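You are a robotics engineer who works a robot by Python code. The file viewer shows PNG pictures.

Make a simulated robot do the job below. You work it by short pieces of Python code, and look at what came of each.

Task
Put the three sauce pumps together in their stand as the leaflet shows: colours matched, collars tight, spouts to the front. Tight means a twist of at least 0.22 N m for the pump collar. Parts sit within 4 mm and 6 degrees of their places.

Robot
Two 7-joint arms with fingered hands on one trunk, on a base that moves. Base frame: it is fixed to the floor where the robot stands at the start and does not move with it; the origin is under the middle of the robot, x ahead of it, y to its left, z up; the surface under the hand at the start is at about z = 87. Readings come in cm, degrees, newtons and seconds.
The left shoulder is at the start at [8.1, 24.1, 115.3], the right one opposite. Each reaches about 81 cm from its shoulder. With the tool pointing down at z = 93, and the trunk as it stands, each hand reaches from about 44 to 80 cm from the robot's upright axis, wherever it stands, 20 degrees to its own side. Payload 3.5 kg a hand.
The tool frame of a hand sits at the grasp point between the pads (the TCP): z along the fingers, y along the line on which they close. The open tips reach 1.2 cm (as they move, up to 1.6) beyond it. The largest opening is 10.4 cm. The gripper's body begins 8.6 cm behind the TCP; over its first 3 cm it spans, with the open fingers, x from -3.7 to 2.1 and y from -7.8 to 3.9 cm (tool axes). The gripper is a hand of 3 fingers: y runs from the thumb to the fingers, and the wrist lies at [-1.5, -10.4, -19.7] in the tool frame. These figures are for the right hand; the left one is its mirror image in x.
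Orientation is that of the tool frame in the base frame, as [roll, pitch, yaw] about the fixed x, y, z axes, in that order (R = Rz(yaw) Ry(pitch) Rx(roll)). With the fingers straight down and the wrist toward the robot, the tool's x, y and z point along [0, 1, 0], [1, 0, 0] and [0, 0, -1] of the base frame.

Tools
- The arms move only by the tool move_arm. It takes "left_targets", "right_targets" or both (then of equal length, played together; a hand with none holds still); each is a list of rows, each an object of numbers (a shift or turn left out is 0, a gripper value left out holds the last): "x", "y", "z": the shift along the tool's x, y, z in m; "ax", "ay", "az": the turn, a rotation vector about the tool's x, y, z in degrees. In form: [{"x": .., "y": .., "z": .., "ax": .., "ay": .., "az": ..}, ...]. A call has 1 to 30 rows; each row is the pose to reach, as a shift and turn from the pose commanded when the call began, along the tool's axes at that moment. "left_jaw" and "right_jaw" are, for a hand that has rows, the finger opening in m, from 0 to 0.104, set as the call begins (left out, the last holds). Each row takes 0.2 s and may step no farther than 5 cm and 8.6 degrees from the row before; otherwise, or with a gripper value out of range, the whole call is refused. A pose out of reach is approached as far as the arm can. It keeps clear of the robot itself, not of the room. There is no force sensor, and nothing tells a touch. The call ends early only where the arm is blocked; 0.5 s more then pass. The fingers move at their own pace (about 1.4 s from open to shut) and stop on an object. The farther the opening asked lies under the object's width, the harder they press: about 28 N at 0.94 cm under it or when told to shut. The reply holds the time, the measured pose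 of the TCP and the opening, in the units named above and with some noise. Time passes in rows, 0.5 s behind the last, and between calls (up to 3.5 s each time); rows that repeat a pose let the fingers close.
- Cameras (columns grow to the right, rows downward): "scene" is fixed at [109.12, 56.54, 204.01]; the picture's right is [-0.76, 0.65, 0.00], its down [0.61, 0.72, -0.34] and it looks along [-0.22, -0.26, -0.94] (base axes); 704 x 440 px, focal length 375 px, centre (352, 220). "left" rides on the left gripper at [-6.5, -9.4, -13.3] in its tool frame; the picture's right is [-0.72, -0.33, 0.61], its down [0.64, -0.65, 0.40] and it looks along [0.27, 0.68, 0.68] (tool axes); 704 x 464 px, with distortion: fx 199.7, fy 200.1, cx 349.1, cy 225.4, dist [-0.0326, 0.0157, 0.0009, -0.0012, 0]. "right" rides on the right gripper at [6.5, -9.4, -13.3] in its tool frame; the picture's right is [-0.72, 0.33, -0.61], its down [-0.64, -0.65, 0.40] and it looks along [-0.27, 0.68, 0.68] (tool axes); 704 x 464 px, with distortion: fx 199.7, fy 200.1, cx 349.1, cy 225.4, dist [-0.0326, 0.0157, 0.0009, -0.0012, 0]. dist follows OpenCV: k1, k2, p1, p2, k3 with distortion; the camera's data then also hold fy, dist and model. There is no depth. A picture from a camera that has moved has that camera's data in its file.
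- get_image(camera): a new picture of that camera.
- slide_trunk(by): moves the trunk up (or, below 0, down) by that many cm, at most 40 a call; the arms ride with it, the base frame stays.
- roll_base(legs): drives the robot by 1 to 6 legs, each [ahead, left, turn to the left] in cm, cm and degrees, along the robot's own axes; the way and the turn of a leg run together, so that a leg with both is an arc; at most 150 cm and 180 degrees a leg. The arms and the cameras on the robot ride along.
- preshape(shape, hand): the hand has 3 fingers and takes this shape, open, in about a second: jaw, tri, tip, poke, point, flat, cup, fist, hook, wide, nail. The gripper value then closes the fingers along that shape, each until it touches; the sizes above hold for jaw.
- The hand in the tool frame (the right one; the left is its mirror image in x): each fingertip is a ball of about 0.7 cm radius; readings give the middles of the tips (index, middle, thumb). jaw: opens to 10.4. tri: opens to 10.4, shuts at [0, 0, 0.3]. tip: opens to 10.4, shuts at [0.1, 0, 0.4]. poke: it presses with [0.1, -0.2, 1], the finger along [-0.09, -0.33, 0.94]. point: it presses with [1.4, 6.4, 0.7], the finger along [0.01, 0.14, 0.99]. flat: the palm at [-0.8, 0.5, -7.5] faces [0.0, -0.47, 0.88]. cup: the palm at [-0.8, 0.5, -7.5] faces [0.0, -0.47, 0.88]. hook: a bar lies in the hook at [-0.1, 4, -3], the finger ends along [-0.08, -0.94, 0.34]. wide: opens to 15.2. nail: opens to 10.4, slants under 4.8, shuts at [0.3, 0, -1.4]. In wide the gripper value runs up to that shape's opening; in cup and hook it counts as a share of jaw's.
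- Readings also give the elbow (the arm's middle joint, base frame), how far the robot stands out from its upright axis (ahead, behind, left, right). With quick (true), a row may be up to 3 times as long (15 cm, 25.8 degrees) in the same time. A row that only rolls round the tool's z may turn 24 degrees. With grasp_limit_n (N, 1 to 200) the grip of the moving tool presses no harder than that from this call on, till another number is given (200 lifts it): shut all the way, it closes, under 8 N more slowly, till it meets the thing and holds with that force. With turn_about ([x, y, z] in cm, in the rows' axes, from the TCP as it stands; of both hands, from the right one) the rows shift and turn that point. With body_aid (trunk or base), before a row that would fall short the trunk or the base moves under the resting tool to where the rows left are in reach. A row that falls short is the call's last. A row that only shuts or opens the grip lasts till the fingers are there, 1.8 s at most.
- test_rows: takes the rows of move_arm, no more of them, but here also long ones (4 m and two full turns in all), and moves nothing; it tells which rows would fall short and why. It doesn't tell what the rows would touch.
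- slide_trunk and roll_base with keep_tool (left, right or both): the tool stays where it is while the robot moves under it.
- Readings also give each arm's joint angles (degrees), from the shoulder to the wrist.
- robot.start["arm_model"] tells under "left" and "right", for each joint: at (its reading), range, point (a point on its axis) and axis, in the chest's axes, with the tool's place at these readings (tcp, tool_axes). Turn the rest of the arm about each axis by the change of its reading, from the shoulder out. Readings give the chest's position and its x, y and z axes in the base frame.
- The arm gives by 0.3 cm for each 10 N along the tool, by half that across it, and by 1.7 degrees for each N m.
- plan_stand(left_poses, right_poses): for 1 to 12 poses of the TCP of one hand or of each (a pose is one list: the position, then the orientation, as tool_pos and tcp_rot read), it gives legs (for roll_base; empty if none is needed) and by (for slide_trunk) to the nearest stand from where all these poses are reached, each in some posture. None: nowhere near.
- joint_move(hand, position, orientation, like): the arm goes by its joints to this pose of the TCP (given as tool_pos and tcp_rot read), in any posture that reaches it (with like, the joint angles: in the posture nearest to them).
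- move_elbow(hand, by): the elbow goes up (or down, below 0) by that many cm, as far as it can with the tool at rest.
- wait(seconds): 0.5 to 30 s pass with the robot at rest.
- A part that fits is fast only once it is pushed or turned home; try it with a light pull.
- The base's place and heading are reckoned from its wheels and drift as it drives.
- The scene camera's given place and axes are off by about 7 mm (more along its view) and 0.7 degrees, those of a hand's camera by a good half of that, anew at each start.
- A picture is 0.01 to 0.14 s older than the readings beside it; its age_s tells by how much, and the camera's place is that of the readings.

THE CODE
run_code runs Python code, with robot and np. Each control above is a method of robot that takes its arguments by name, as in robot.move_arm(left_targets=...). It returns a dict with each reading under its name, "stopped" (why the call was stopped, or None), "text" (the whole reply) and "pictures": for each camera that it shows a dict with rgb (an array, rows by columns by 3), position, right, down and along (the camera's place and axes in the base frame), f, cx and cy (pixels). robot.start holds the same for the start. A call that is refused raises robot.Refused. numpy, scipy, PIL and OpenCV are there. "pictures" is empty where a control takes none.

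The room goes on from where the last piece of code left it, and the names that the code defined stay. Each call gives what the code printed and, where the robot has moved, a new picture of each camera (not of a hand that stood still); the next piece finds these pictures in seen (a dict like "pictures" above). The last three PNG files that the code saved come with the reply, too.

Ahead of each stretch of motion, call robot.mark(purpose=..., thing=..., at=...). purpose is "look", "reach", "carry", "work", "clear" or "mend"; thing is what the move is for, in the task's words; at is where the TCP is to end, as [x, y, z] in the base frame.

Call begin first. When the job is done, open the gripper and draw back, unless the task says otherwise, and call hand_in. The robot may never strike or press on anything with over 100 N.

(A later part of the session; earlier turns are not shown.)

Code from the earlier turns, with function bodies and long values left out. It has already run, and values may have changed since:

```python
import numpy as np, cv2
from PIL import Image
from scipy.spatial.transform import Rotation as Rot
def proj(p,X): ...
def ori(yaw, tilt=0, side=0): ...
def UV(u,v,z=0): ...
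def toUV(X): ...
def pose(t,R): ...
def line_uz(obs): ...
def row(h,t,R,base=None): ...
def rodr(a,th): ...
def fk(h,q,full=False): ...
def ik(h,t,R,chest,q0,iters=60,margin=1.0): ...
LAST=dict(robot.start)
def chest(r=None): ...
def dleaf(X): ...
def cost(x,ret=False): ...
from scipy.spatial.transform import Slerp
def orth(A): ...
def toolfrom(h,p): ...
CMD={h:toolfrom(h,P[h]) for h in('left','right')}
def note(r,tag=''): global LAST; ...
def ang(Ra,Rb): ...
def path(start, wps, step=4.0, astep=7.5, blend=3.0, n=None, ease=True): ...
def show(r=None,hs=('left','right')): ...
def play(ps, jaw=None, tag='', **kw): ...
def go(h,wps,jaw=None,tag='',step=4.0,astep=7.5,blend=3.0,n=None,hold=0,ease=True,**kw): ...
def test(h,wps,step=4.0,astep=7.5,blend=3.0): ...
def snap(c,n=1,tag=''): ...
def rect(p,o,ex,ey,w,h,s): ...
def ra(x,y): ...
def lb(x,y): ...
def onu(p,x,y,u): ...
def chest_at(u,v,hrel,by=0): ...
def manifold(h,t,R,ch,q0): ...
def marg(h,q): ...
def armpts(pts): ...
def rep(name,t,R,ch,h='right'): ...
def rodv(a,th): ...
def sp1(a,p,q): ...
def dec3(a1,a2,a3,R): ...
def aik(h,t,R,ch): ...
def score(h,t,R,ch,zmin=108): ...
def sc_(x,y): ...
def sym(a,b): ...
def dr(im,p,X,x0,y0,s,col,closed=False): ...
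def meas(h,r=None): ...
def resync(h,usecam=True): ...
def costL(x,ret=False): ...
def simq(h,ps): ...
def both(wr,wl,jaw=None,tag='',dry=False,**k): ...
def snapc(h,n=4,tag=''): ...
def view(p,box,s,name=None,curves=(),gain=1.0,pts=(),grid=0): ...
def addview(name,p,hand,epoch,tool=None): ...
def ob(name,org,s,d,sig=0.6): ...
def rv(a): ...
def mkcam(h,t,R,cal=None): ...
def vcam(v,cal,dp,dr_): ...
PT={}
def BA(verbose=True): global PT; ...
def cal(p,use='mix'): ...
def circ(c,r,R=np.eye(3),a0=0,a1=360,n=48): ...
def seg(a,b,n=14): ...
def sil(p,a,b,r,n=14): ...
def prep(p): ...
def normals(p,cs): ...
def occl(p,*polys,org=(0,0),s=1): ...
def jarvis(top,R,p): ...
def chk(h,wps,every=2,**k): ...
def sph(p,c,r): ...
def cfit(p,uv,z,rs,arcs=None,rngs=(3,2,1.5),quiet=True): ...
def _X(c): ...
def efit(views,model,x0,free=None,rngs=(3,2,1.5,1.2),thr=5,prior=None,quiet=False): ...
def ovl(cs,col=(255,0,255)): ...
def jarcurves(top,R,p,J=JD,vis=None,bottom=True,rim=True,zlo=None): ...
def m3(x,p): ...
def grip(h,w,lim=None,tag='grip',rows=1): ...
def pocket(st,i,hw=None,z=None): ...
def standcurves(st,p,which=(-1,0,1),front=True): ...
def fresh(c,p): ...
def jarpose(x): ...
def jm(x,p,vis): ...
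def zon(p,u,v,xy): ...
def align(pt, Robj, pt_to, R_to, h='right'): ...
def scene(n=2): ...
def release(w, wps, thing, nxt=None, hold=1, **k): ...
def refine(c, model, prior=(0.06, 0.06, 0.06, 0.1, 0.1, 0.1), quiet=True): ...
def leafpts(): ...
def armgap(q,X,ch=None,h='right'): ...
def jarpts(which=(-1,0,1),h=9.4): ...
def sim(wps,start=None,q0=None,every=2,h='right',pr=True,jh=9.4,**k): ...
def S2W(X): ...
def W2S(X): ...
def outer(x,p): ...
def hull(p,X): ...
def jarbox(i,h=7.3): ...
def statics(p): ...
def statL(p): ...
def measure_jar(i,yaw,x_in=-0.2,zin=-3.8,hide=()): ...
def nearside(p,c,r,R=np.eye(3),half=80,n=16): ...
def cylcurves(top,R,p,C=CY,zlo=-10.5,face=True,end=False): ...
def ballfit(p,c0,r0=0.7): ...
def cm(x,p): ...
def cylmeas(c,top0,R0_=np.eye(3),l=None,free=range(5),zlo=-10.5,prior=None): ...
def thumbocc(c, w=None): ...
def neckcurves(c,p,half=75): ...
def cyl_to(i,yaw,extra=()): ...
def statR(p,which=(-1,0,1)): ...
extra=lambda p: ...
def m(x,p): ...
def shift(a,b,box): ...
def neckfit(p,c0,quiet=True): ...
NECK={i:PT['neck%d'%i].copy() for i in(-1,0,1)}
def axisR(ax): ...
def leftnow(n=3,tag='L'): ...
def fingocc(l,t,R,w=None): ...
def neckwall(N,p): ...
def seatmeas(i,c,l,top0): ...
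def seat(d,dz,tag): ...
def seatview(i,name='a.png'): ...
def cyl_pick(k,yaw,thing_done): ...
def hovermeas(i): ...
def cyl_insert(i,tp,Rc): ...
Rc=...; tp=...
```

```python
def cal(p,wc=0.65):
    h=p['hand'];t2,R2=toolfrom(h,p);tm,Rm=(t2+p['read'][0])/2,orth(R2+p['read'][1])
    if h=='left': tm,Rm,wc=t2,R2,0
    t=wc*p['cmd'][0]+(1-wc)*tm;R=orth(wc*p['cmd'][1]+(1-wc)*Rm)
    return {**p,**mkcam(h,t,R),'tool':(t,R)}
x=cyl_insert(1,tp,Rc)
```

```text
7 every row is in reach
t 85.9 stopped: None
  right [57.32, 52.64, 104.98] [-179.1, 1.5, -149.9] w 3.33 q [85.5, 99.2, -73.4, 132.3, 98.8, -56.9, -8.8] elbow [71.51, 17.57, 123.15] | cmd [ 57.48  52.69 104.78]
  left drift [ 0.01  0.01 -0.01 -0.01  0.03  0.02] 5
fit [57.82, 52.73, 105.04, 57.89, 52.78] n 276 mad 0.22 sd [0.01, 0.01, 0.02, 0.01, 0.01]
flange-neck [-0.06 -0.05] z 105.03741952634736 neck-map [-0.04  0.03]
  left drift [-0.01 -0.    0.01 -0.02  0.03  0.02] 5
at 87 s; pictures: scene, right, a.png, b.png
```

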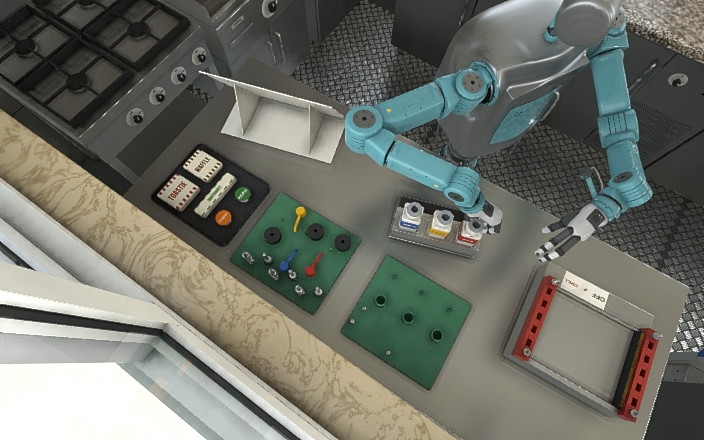

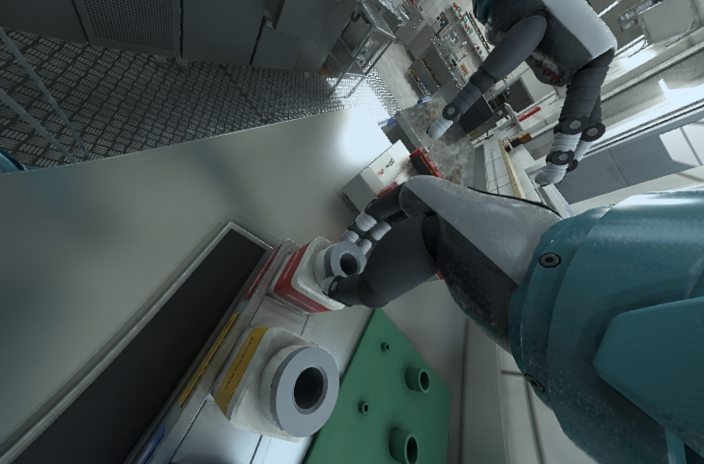

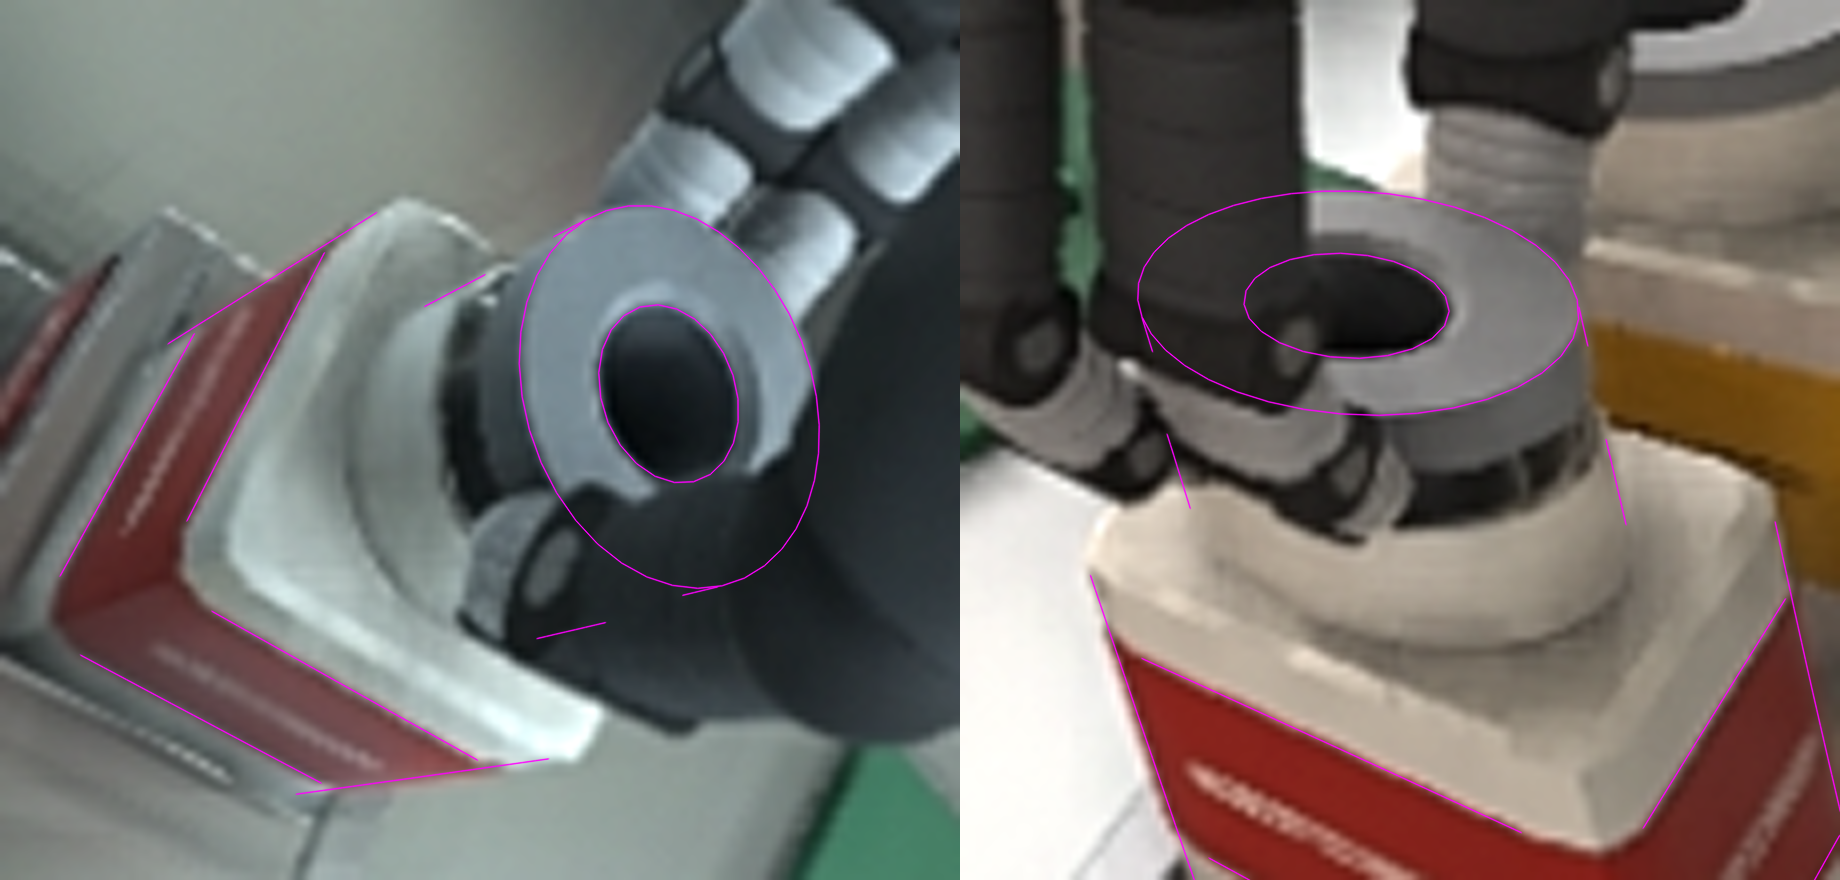

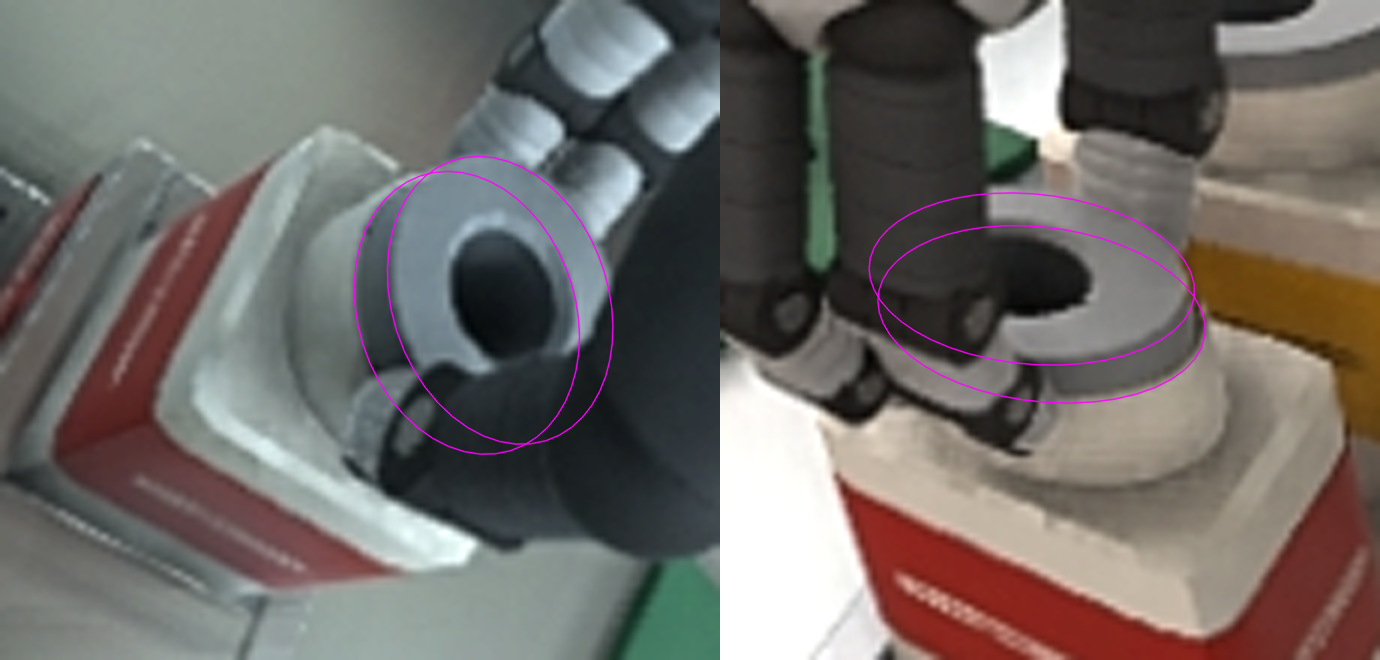

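```python
ch=chest();sh=ch[0]+ch[1]@[2,-24.05,0];print('shoulder',sh,toUV(sh))
for k in('ball1','ball2','ball3'):
    for tilt in(0,10,14):
        print(k,tilt,[int(score('right',PT[k]+[0,0,.55],ori(y,tilt),ch,100)[0]) for y in range(10,111,10)],min(score('right',PT[k]+[0,0,.55],ori(y,tilt),ch)[3] for y in range(10,60,3)).round(1))
def ballpose(k,yaw,tilt=0):
    R=ori(yaw,tilt);g=PT[k]+R@[0.2,0.1,0];g[2]=89.42 if tilt==0 else 89.6;return g,R
def ball_in(k,yaw,tilt=0,start=None):
    g,Rg=ballpose(k,yaw,tilt);t,R=start or CMD['right'];d=(g-t)*[1,1,0];d/=np.linalg.norm(d)
    return [(t+[0,0,3.5],R),(t+d*9+[0,0,3.5],Slerp([0,1],Rot.from_matrix([R,Rg]))(0.3).as_matrix()),(g+[0,0,6],Rg),(g,Rg)]
def ball_out(i,yaw,start=None):
    g,Rg=start or CMD['right'];Rp=ori(yaw);e=np.r_[NECK[i][:2],105.3]+Rp@[0.25,0.1,0];d=(g-e)*[1,1,0];d/=np.linalg.norm(d)
    return [(g+[0,0,5],Rg),(e+d*9+[0,0,2.5],Slerp([0,1],Rot.from_matrix([Rg,Rp]))(0.75).as_matrix()),(e+[0,0,2],Rp),(e,Rp)]
e,q=CMD['right'],LAST['right_joint angles']
for k,yw,tilt,i,yp in(('ball3',33,11,1,112),('ball1',65,0,0,112),('ball2',45,0,-1,112)):
    print(k);e,q=sim(ball_in(k,yw,tilt,e),e,q,blend=2.5,pr=False,jh=10.1);e,q=sim(ball_out(i,yp,e),e,q,blend=2.5,pr=False,jh=10.1)
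```

```text
shoulder [ 42.02  25.06 121.92] [ 47.63  11.19 121.92]
ball1 0 [41, 42, 41, 39, 36, 32, 26, 18, -99, -99, -99] 50.2
ball1 10 [36, 38, 41, 40, 40, 38, 31, 22, -99, -99, -99] 47.7
ball1 14 [34, 38, 40, 38, 38, 38, 32, 23, -99, -99, -99] 46.9
ball2 0 [26, 26, 25, 21, 15, -99, -99, -99, -99, -99, -99] 55.0
ball2 10 [36, 36, 34, 31, 26, 17, -99, -99, -99, -99, -99] 52.5
ball2 14 [38, 38, 37, 34, 29, 20, -99, -99, -99, -99, -99] 51.6
ball3 0 [-99, -99, -99, -99, -99, -99, -99, -99, -99, -99, -99] 59.3
ball3 10 [14, 18, 19, 17, 10, -99, -99, -99, -99, -99, -99] 56.6
ball3 14 [19, 23, 23, 22, 16, -99, -99, -99, -99, -99, -99] 55.8
ball3
rows 16 max err 0.02 min leaf 11.6 min jars 4.7 min margin 12.0 q end [ 72.  63. -83.  40.  62. -30.  44.]
rows 15 max err 0.01 min leaf 11.6 min jars 5.8 min margin 10.0 q end [ 86. 100. -74. 134.  95. -56.   1.]
ball1
rows 14 max err 0.02 min leaf 9.0 min jars 14.2 min margin 11.0 q end [ 76.  86. -99.  54. 131. -33. -38.]
rows 12 max err 0.01 min leaf 5.3 min jars 15.1 min margin 11.0 q end [ 91. 118. -79. 133. 108. -57. -21.]
ball2
rows 15 max err 0.02 min leaf 5.3 min jars 9.7 min margin 12.0 q end [ 71.  77. -91.  38. 116. -34. -14.]
rows 13 max err 0.02 min leaf 3.9 min jars 10.8 min margin 16.0 q end [ 96. 131. -83. 125. 118. -66. -42.]
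at 87 s; pictures: none, as the robot has not moved
```

```python
w=ball_in('ball1',65);g,Rg=w[-1];w=w[:2]+[(g+[-1,-0.5,7],Rg),(g+[0,0,4],Rg)]
if test('right',w,blend=2.5):
    release(5.4,w,'pump cylinder','valve ball',blend=2.5,tag='toB1');show(hs=['right'])
    R15=snapc('right',3,'R15');c=cal(R15)
    for k in('ball1','ball2','ball3'):
        u,x=ballfit(c,PT[k],0.63);print(k,u,x,x[:2]-PT[k][:2])
    A=view(c,(230,130,400,340),4,None,ovl([sph(c,PT[k],.63) for k in('ball1','ball2','ball3')]),1.4)
    l=leftnow(3,'L15');L15=l
    B=view(l,(480,170,690,380),4,None,ovl([circ(NECK[i]+[0,0,.8],r_) for i in NECK for r_ in(2.13,)]),1.1)
    Image.fromarray(np.hstack([A,B])).save('a.png')
```

```text
13 every row is in reach
t 91.3 stopped: None
  right [95.7, 49.39, 93.51] [-179.8, 0.1, 154.9] w 5.27 q [78.8, 90.6, -92.4, 59.7, 118.0, -38.5, -28.5] elbow [72.09, 21.79, 120.72] | cmd [95.78 49.52 93.42]
ball1 [320.39 273.72] [95.92 49.3   0.58] [-0.   -0.04]
ball2 [358.39 273.28] [101.17  50.27   0.4 ] [0.12 0.3 ]
ball3 [343.44 181.2 ] [98.81 63.71  0.5 ] [0.13 0.32]
  left drift [ 0.    0.02 -0.01 -0.01  0.03  0.02] 5
at 91 s; pictures: scene, right, a.png
```

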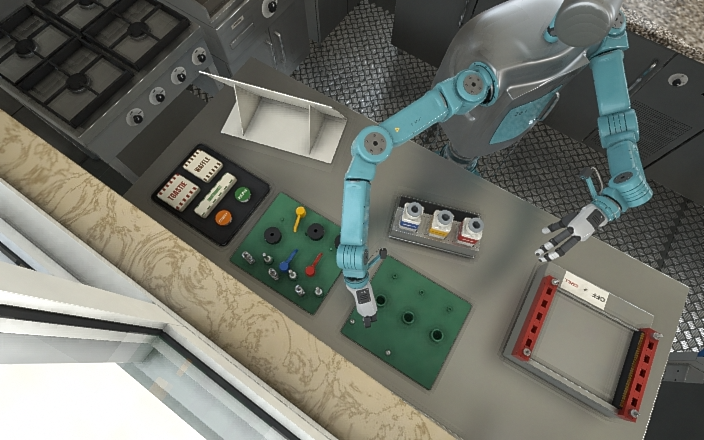

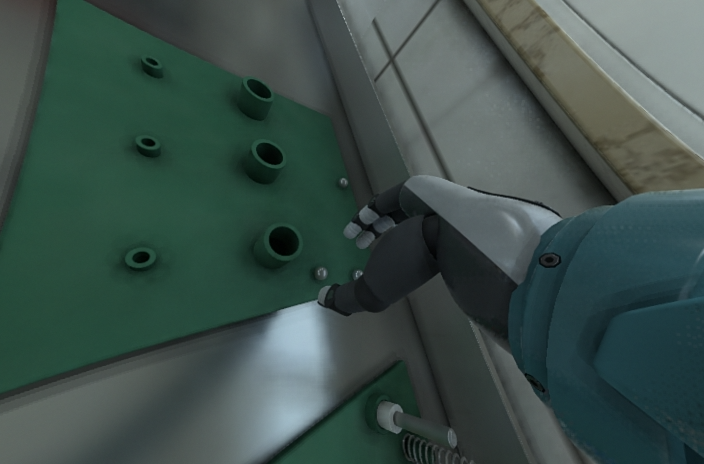

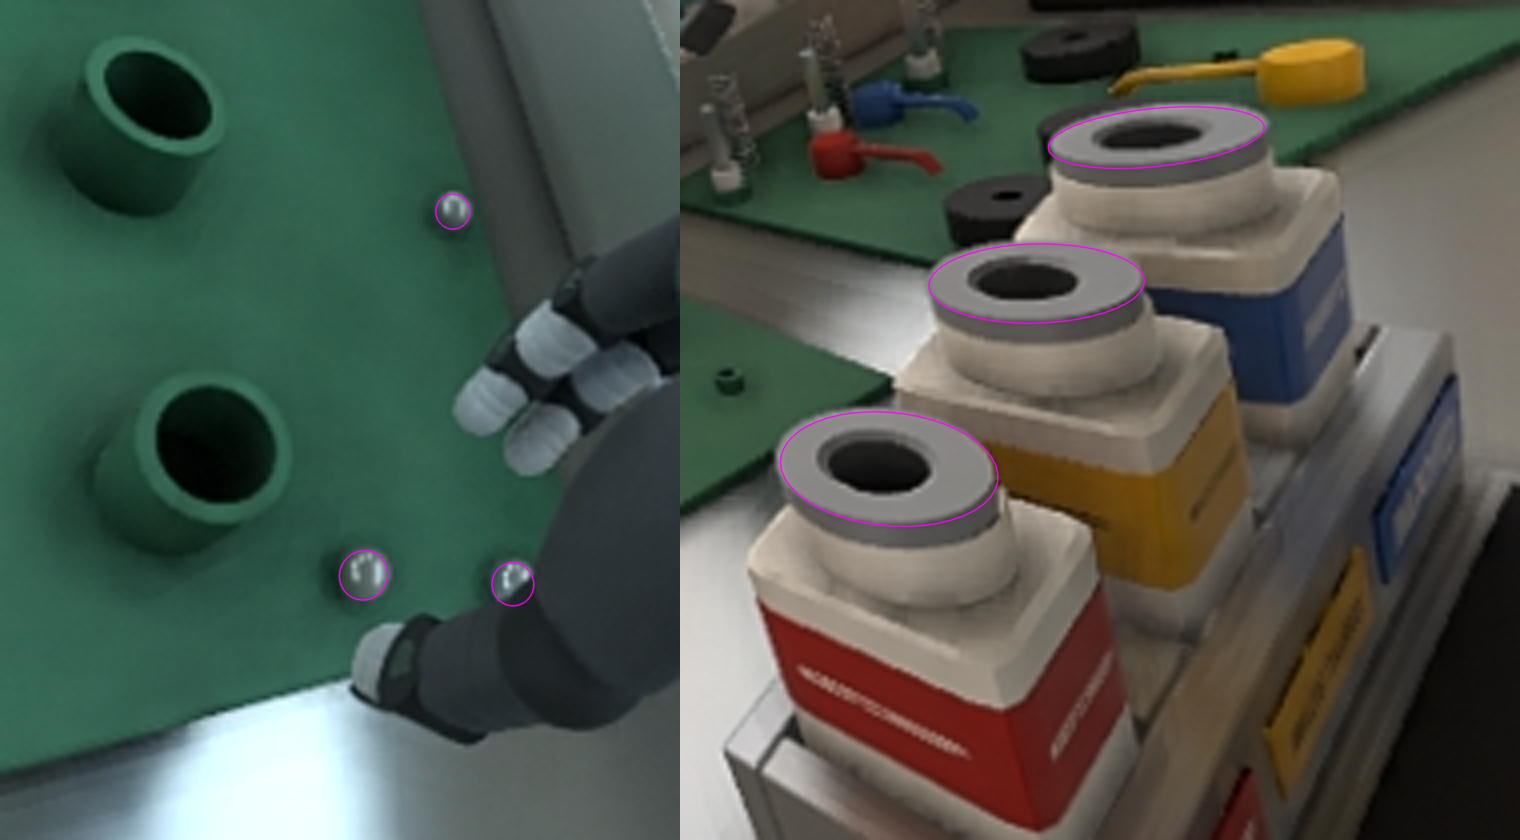

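```python
hc=PT['hold1'];print(hc)
x=efit([c],lambda x,p:[(circ(x[:3],x[3]),-1),circ(x[:3],x[4],a0=-60,a1=300)],np.r_[hc,1.35,1.75],prior=[.05,.05,.05,1,1]);hc2=x[:3];ro=x[4]
x=efit([c],lambda x,p:[(nearside(p,np.r_[hc2[:2],x[0]],ro,half=75,n=30),-1)],[88.1]);zm=x[0]
A=view(c,(300,255,340,295),20,None,[],2.5);B=view(c,(300,255,340,295),20,None,ovl([sph(c,PT['ball1'],.63)])+ovl([sph(c,PT['ball1']-[0,0,.1],.7)],(0,255,255)),2.5)
C=view(c,(240,210,320,290),10,None,ovl([circ(hc2,ro),circ(np.r_[hc2[:2],zm],ro)]),2.2)
Image.fromarray(np.hstack([A,B,C])).save('a.png')
```

```text
[90.66 50.7  91.06]
fit [90.8, 50.82, 91.07, 1.35, 1.76] n 85 mad 0.05 sd [0.02, 0.03, 0.05, 0.01, 0.02]
fit [88.03] n 8 mad 0.03 sd [0.14]
at 91 s; pictures: none, as the robot has not moved
```

View /workdir/runs/start0/a.png

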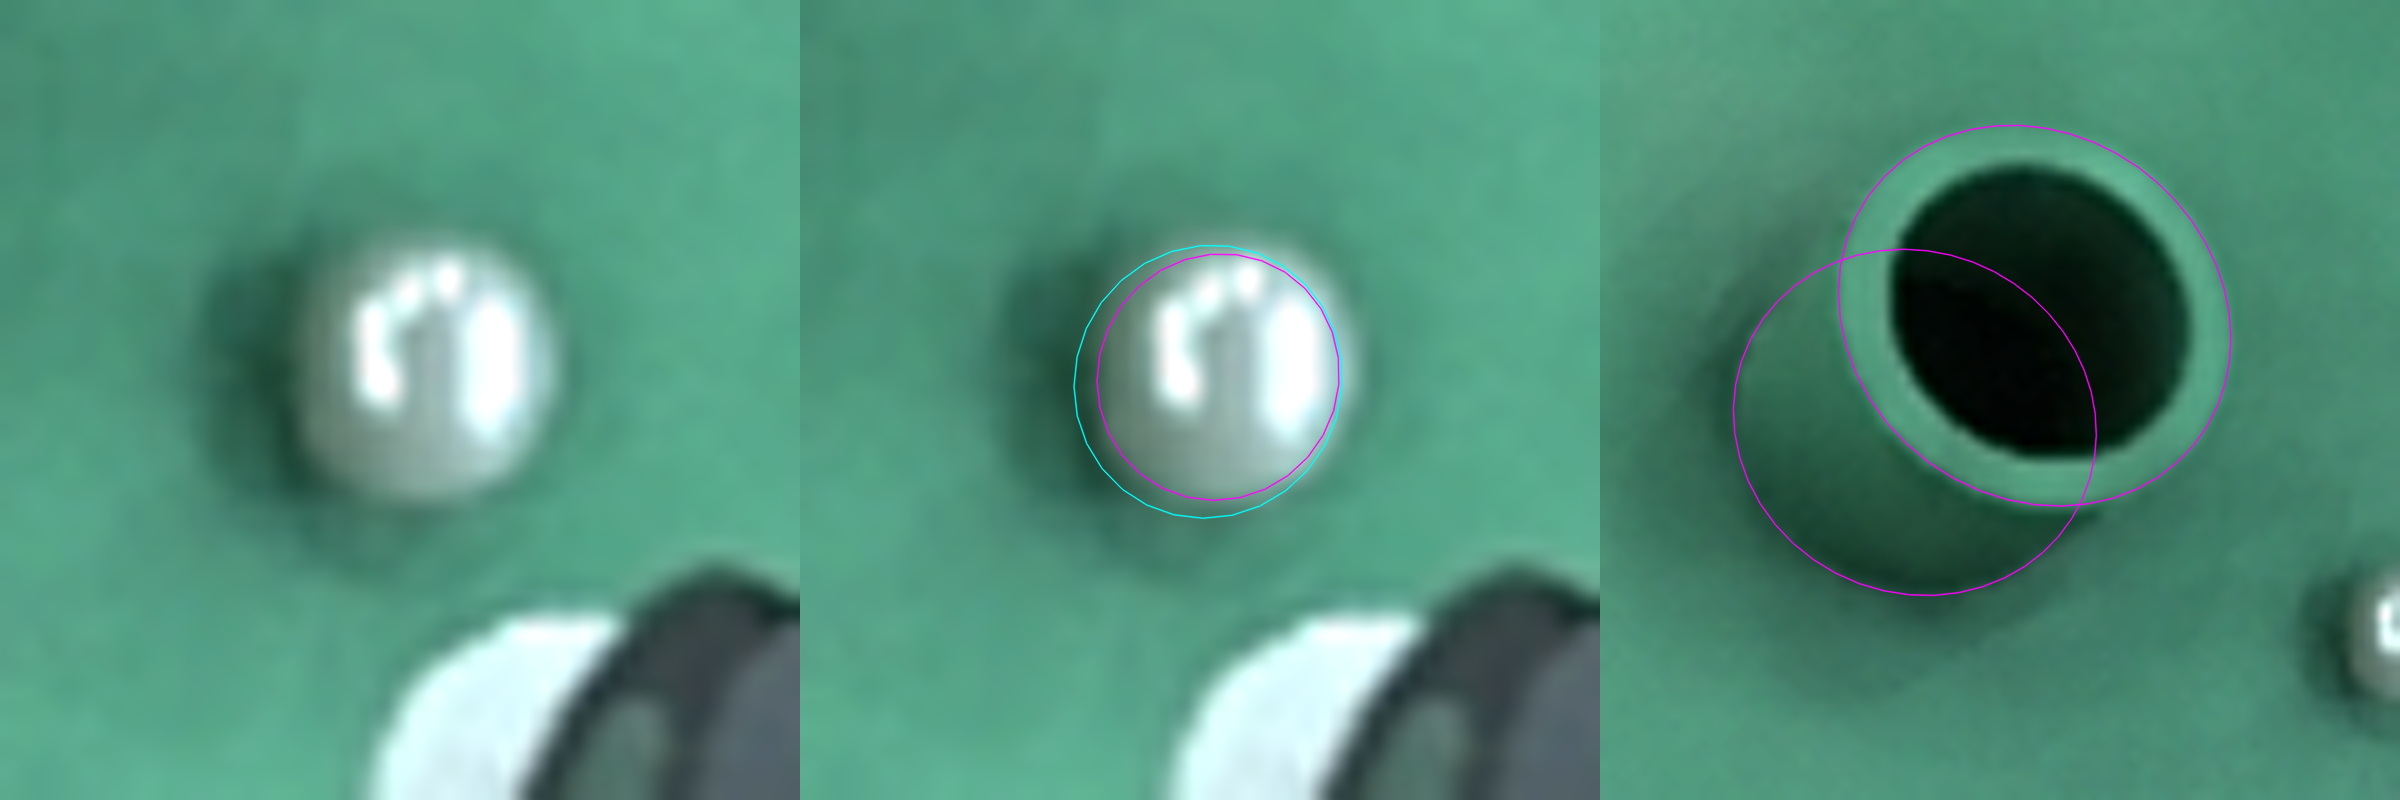

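```python
def ballview(cen,name='a.png'):
    c=cal(snapc('right',3,'ball'));t,R=c['tool']
    A=view(c,(300,220,390,310),8,None,[],1.7);B=view(c,(300,220,390,310),8,None,ovl([sph(c,cen if cen is not None else t+R@[-.22,-.15,.55],.7)])+[(sph(c,t+R@np.array(a),.7),(255,255,0)) for a in LAST['right_fingertips']],1.7)
    Image.fromarray(np.hstack([A,B])).save(name);return c
go('right',[(g+[0.03,0.03,0],Rg)],jaw=2.9,step=1.6,tag='downB1');show(hs=['right']);print(LAST['right_fingertips'])
c=ballview(PT['ball1'])
```

```text
t 92.5 stopped: None
  right [95.8, 49.62, 89.34] [-179.8, 0.2, 154.9] w 3.22 q [73.1, 86.5, -95.4, 54.8, 129.2, -32.9, -36.5] elbow [72.48, 23.71, 119.79] | cmd [95.81 49.55 89.42]
[[0.54, 2.13, 0.4], [-1.08, 2.31, 0.43], [0.03, -2.16, 0.22]]
at 92 s; pictures: scene, right, a.png
```

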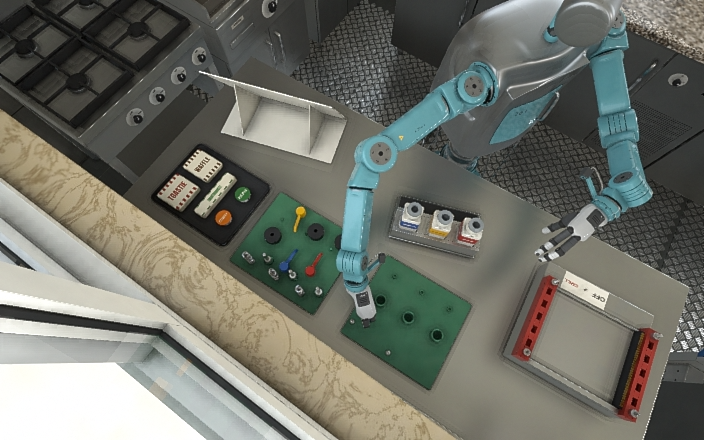

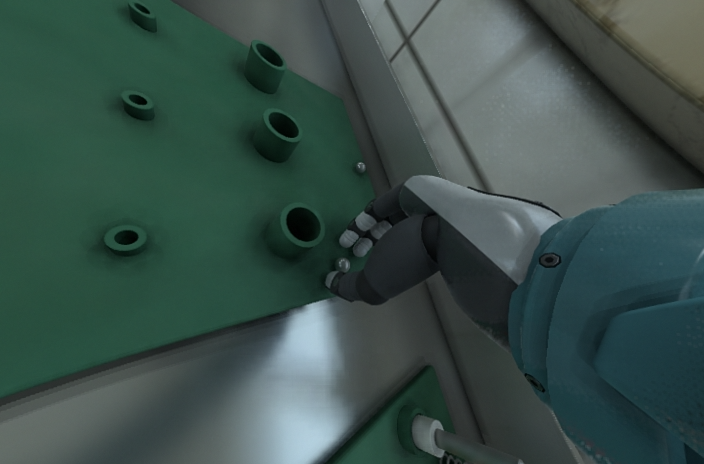

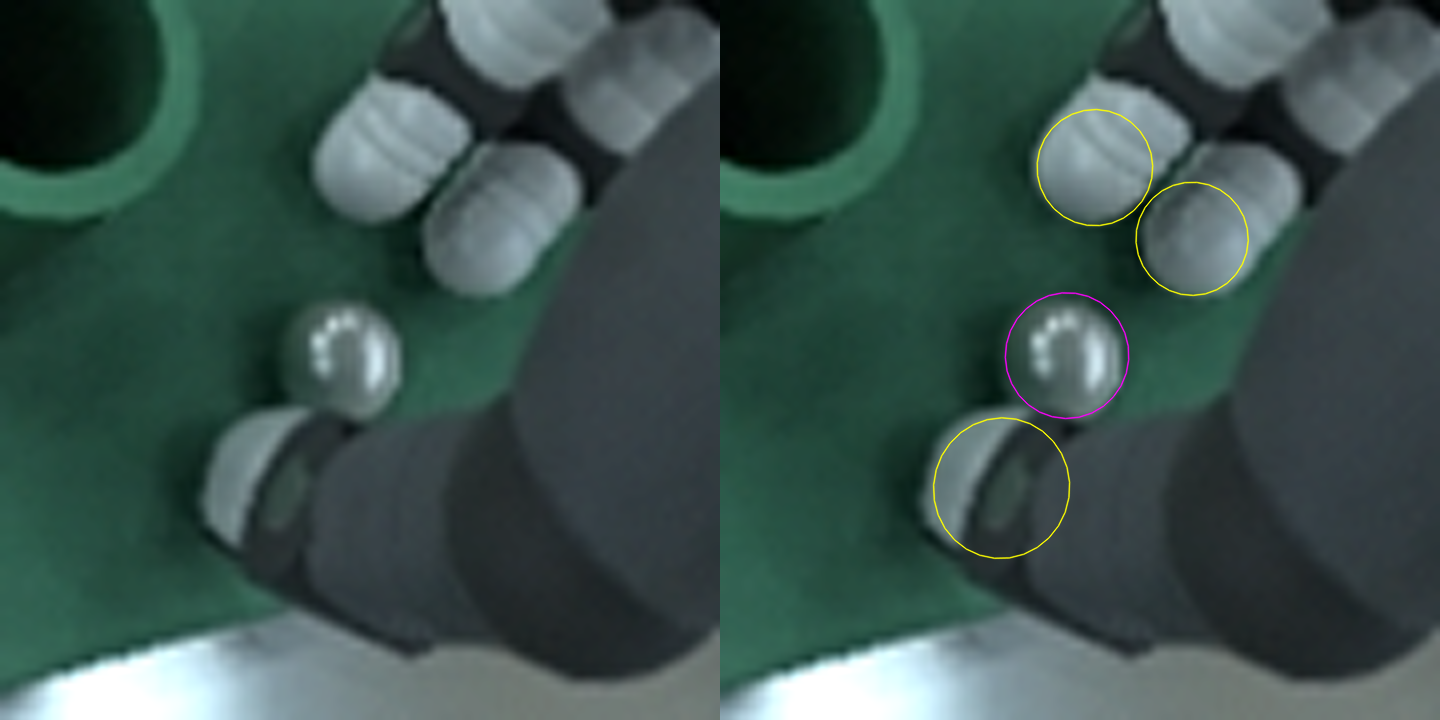

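```python
grip('right',0,6);show(hs=['right']);print(LAST['right_fingertips'])
c=ballview(None)
```

```text
t 94.2 stopped: None
  right [95.78, 49.64, 89.38] [-179.9, 0.2, 154.9] w 0.59 q [73.1, 86.6, -95.4, 54.9, 129.1, -32.9, -36.4] elbow [72.48, 23.71, 119.79] | cmd [95.81 49.55 89.42]
[[0.64, 0.69, 0.34], [-1.27, 1.02, 0.47], [0.05, -1.13, 0.25]]
at 94 s; pictures: scene, right, a.png
```

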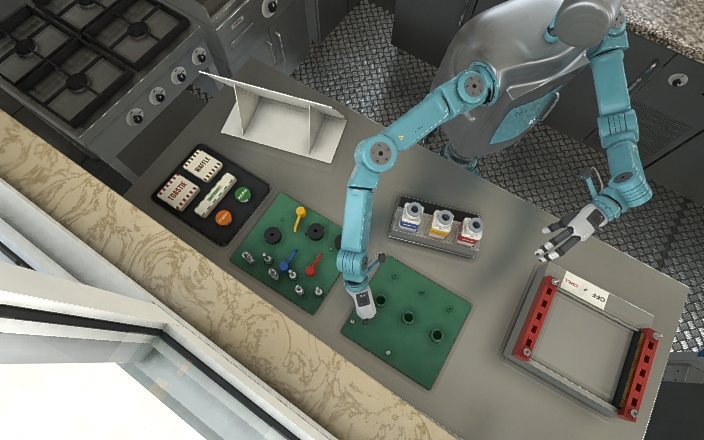

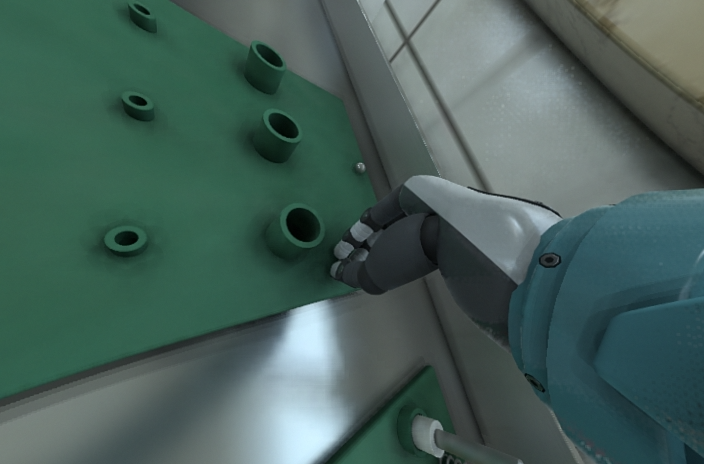

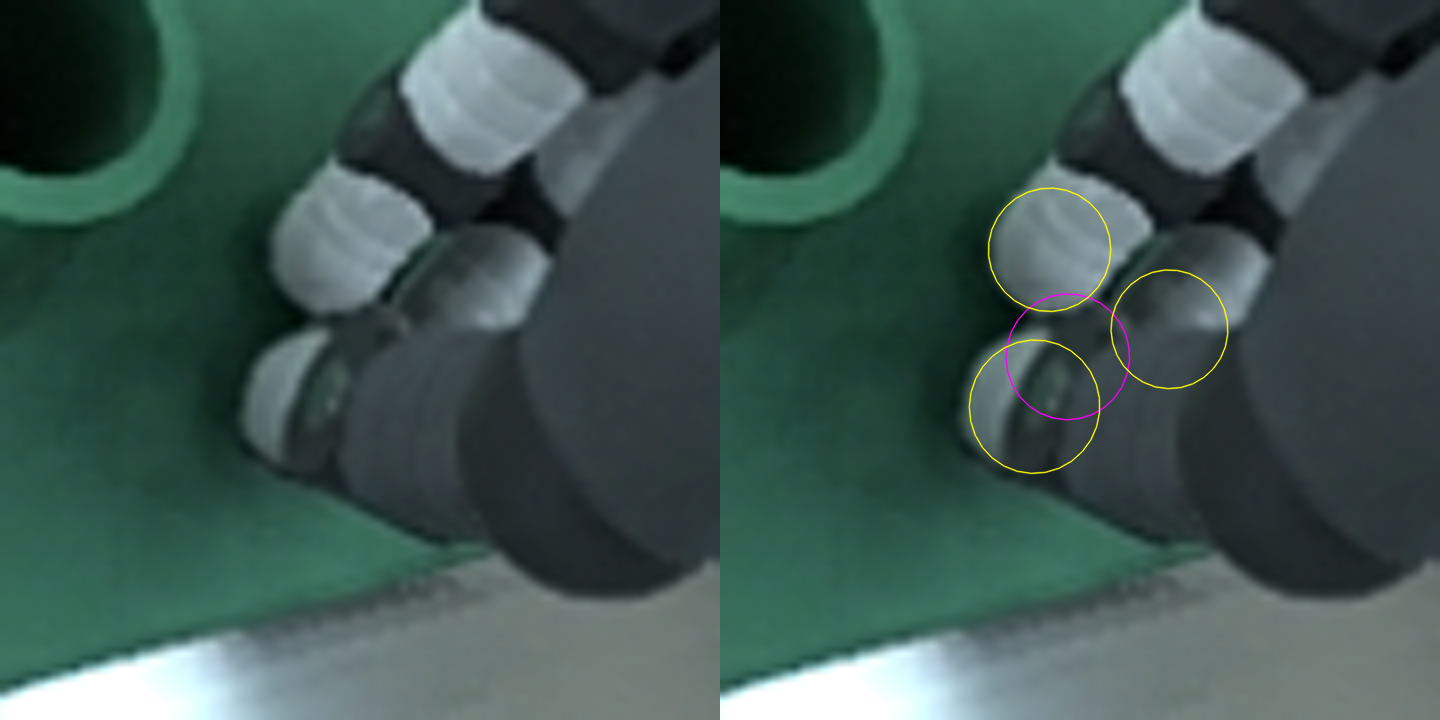

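```python
def ballin():
    I,M,T=np.array(LAST['right_fingertips']);A=2*np.array([T[:2]-I[:2],M[:2]-I[:2]]);b=[T[:2]@T[:2]-I[:2]@I[:2],M[:2]@M[:2]-I[:2]@I[:2]];c=np.linalg.solve(A,b);return np.r_[c,0.55],np.linalg.norm(c-I[:2])
BORE={}
for i in NECK:
    q=dict(L15);q.pop('occ',None);x=efit([q],lambda x,p:[circ(x,2.13,n=40),(circ(x-[0,0,.15],1.0,n=24),-1)],NECK[i]+[0,0,.8],prior=[.1,.1,.05],rngs=(2,1.5),quiet=True);BORE[i]=x;print(i,x-NECK[i])
def ball_carry(i,yaw,tilt=0):
    g,Rg=CMD['right'];Rp=ori(yaw,tilt);bi,r_=ballin();print('ball in tool',bi,r_);e=BORE[i]+[0,0,0.95]-Rp@bi;d=(g-e)*[1,1,0];d/=np.linalg.norm(d)
    s=(g+[0,0,1.6],Rg);w=[(g+[0,0,6],Rg),(e+d*9+[0,0,2.5],Slerp([0,1],Rot.from_matrix([Rg,Rp]))(0.75).as_matrix()),(e+[0,0,2],Rp),(e,Rp)]
    ps=[(g+[0,0,.7],Rg),s]+path(s,w,blend=2.5);ps.append(ps[-1]);sim(w,blend=2.5,pr=False,jh=10.1)
    r=robot.test_rows(right_targets=[row('right',*p) for p in ps]);print(r['text'].split('\n')[0])
    if r['text'].startswith('every'):
        robot.mark(purpose='carry',thing='valve ball',at=e.tolist());play({'right':ps},tag='carryBall');show(hs=['right']);print(LAST['right_fingertips'],ballin())
        dropview(i)
def dropview(i,name='a.png',ball=True):
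    c=cal(snapc('right',3,'drop'));l=leftnow();t,R=c['tool'];B0=BORE[i];u=proj(l,B0)[0];bi=t+R@ballin()[0];print('ball-bore',bi-B0)
    ov=lambda p:ovl([circ(B0,2.13),circ(B0-[0,0,.15],1.0)],(0,255,255))+([(sph(p,bi,.66),(255,0,255))] if ball else [])+[(sph(p,t+R@np.array(a),.7),(255,255,0)) for a in LAST['right_fingertips']]
    box=(u[0]-45,u[1]-45,u[0]+45,u[1]+25)
    A=view(c,(295,230,385,300),8,None,[],1.7);B=view(c,(295,230,385,300),8,None,ov(c),1.7);C=view(l,box,8,None,[],1.4);D=view(l,box,8,None,ov(l),1.4)
    Image.fromarray(np.vstack([np.hstack([A,B]),np.hstack([C,D])[:,:1440]])).save(name)
ball_carry(1,112)
```

```text
-1 [-0.01 -0.06  0.93]
0 [-0.    0.05  0.96]
1 [-0.02  0.09  0.97]
ball in tool [-0.46  0.04  0.55] 1.2743362752827507
rows 14 max err 0.01 min leaf 9.0 min jars 14.7 min margin 10.0 q end [ 85. 101. -72. 134.  95. -56.   2.]
every row is in reach
t 97.7 stopped: None
  right [57.54, 52.6, 105.58] [179.9, 0.1, -158.1] w 0.0 q [85.8, 100.7, -71.8, 134.3, 95.4, -56.9, 2.0] elbow [71.06, 17.25, 123.12] | cmd [ 57.5   52.63 105.51]
[[0.57, 0.45, 0.38], [-1.07, 0.17, 0.39], [0.03, -0.47, 0.35]] (array([-0.25,  0.31,  0.55]), np.float64(0.8318714758960144))
  left drift [-0.01 -0.01  0.02 -0.02  0.02  0.02] 5
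ball-bore [-0.3   0.16  0.97]
at 98 s; pictures: scene, right, a.png
```

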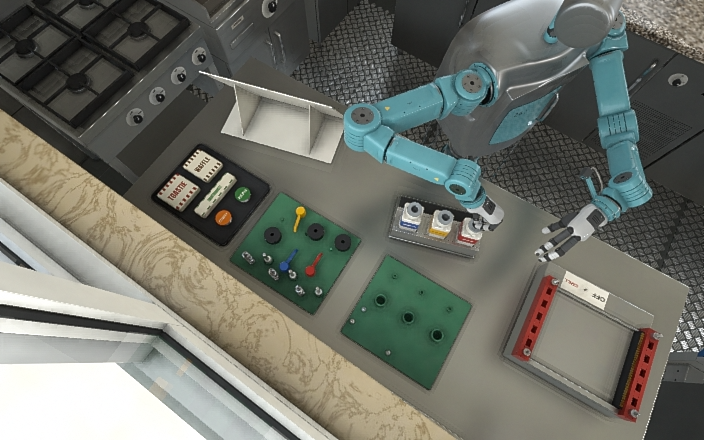

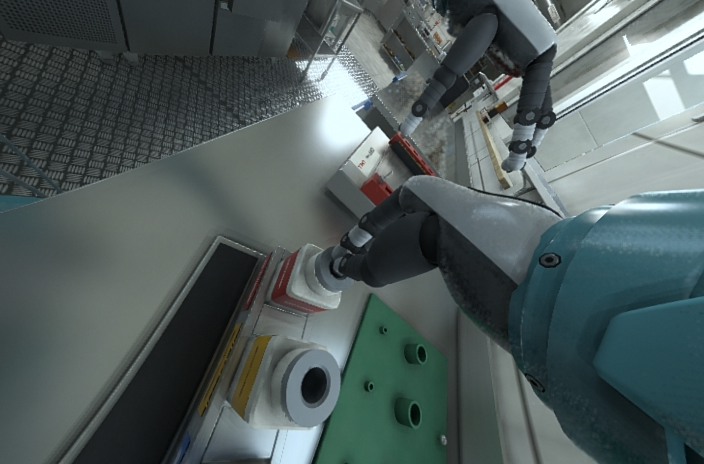

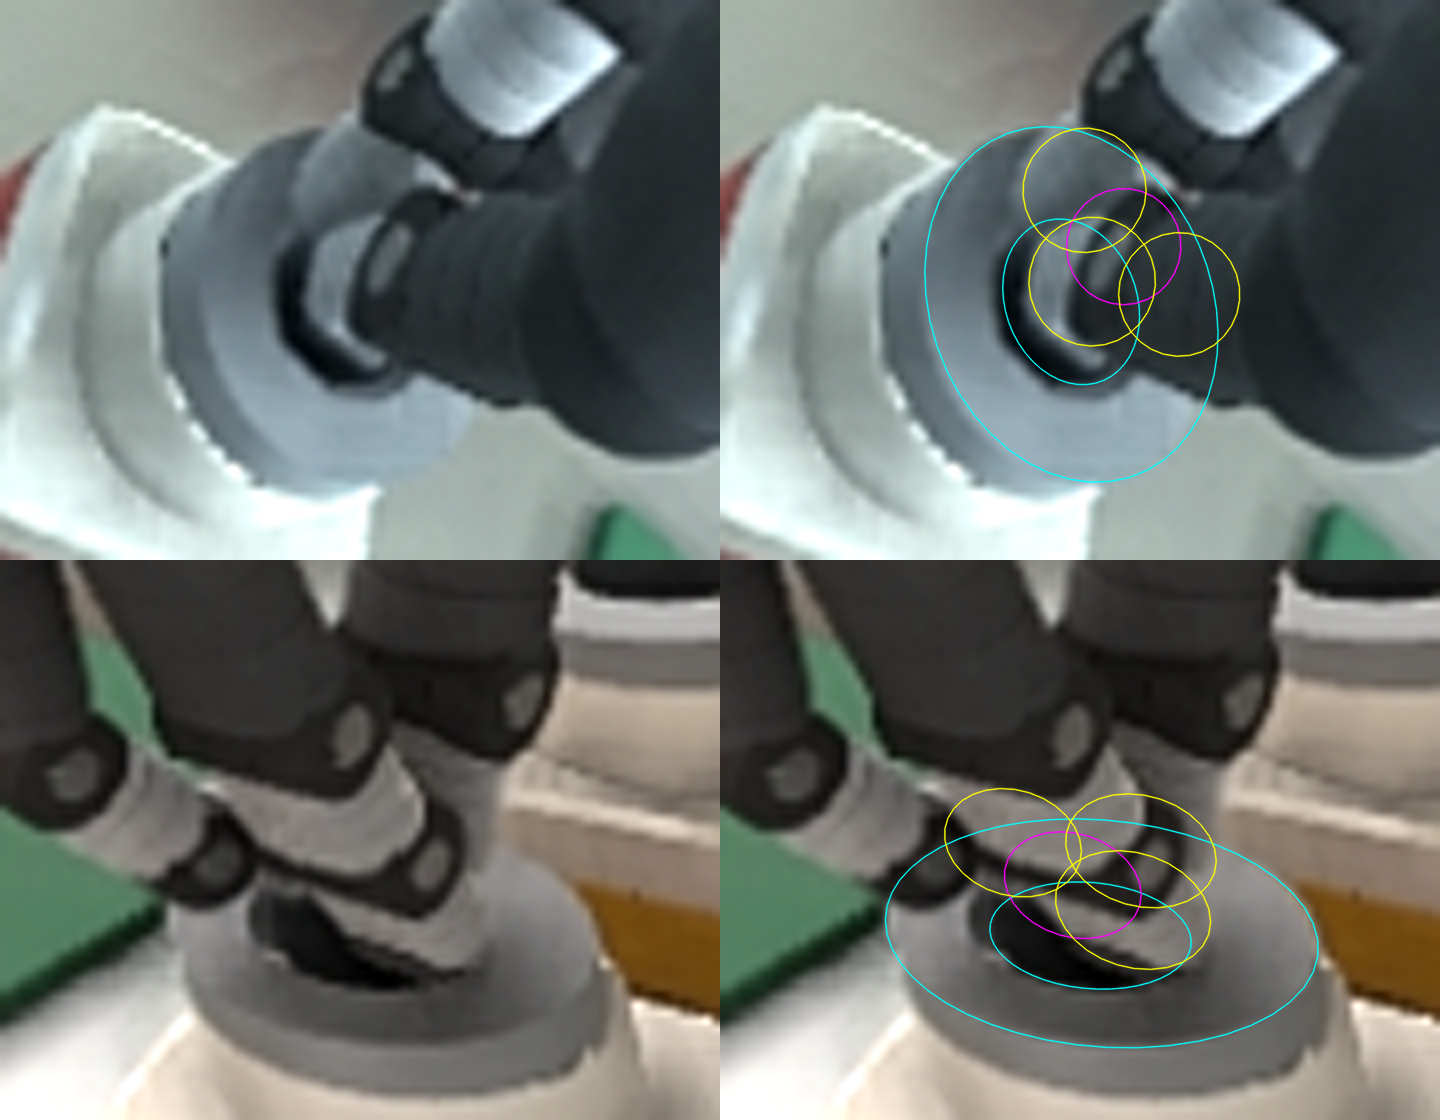

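```python
sc=scene(6);view(sc,(200,160,540,440),5,'a.png',[],1.2,grid=20)
view(leftnow(4),(340,150,704,464),4,'b.png',[],1.2,grid=20)
view(sc,(0,0,704,440),2,'c.png',[],1.3)
```

```text
left drift [-0.01 -0.01  0.02 -0.01  0.03  0.02] 5
at 98 s; pictures: a.png, b.png, c.png
```

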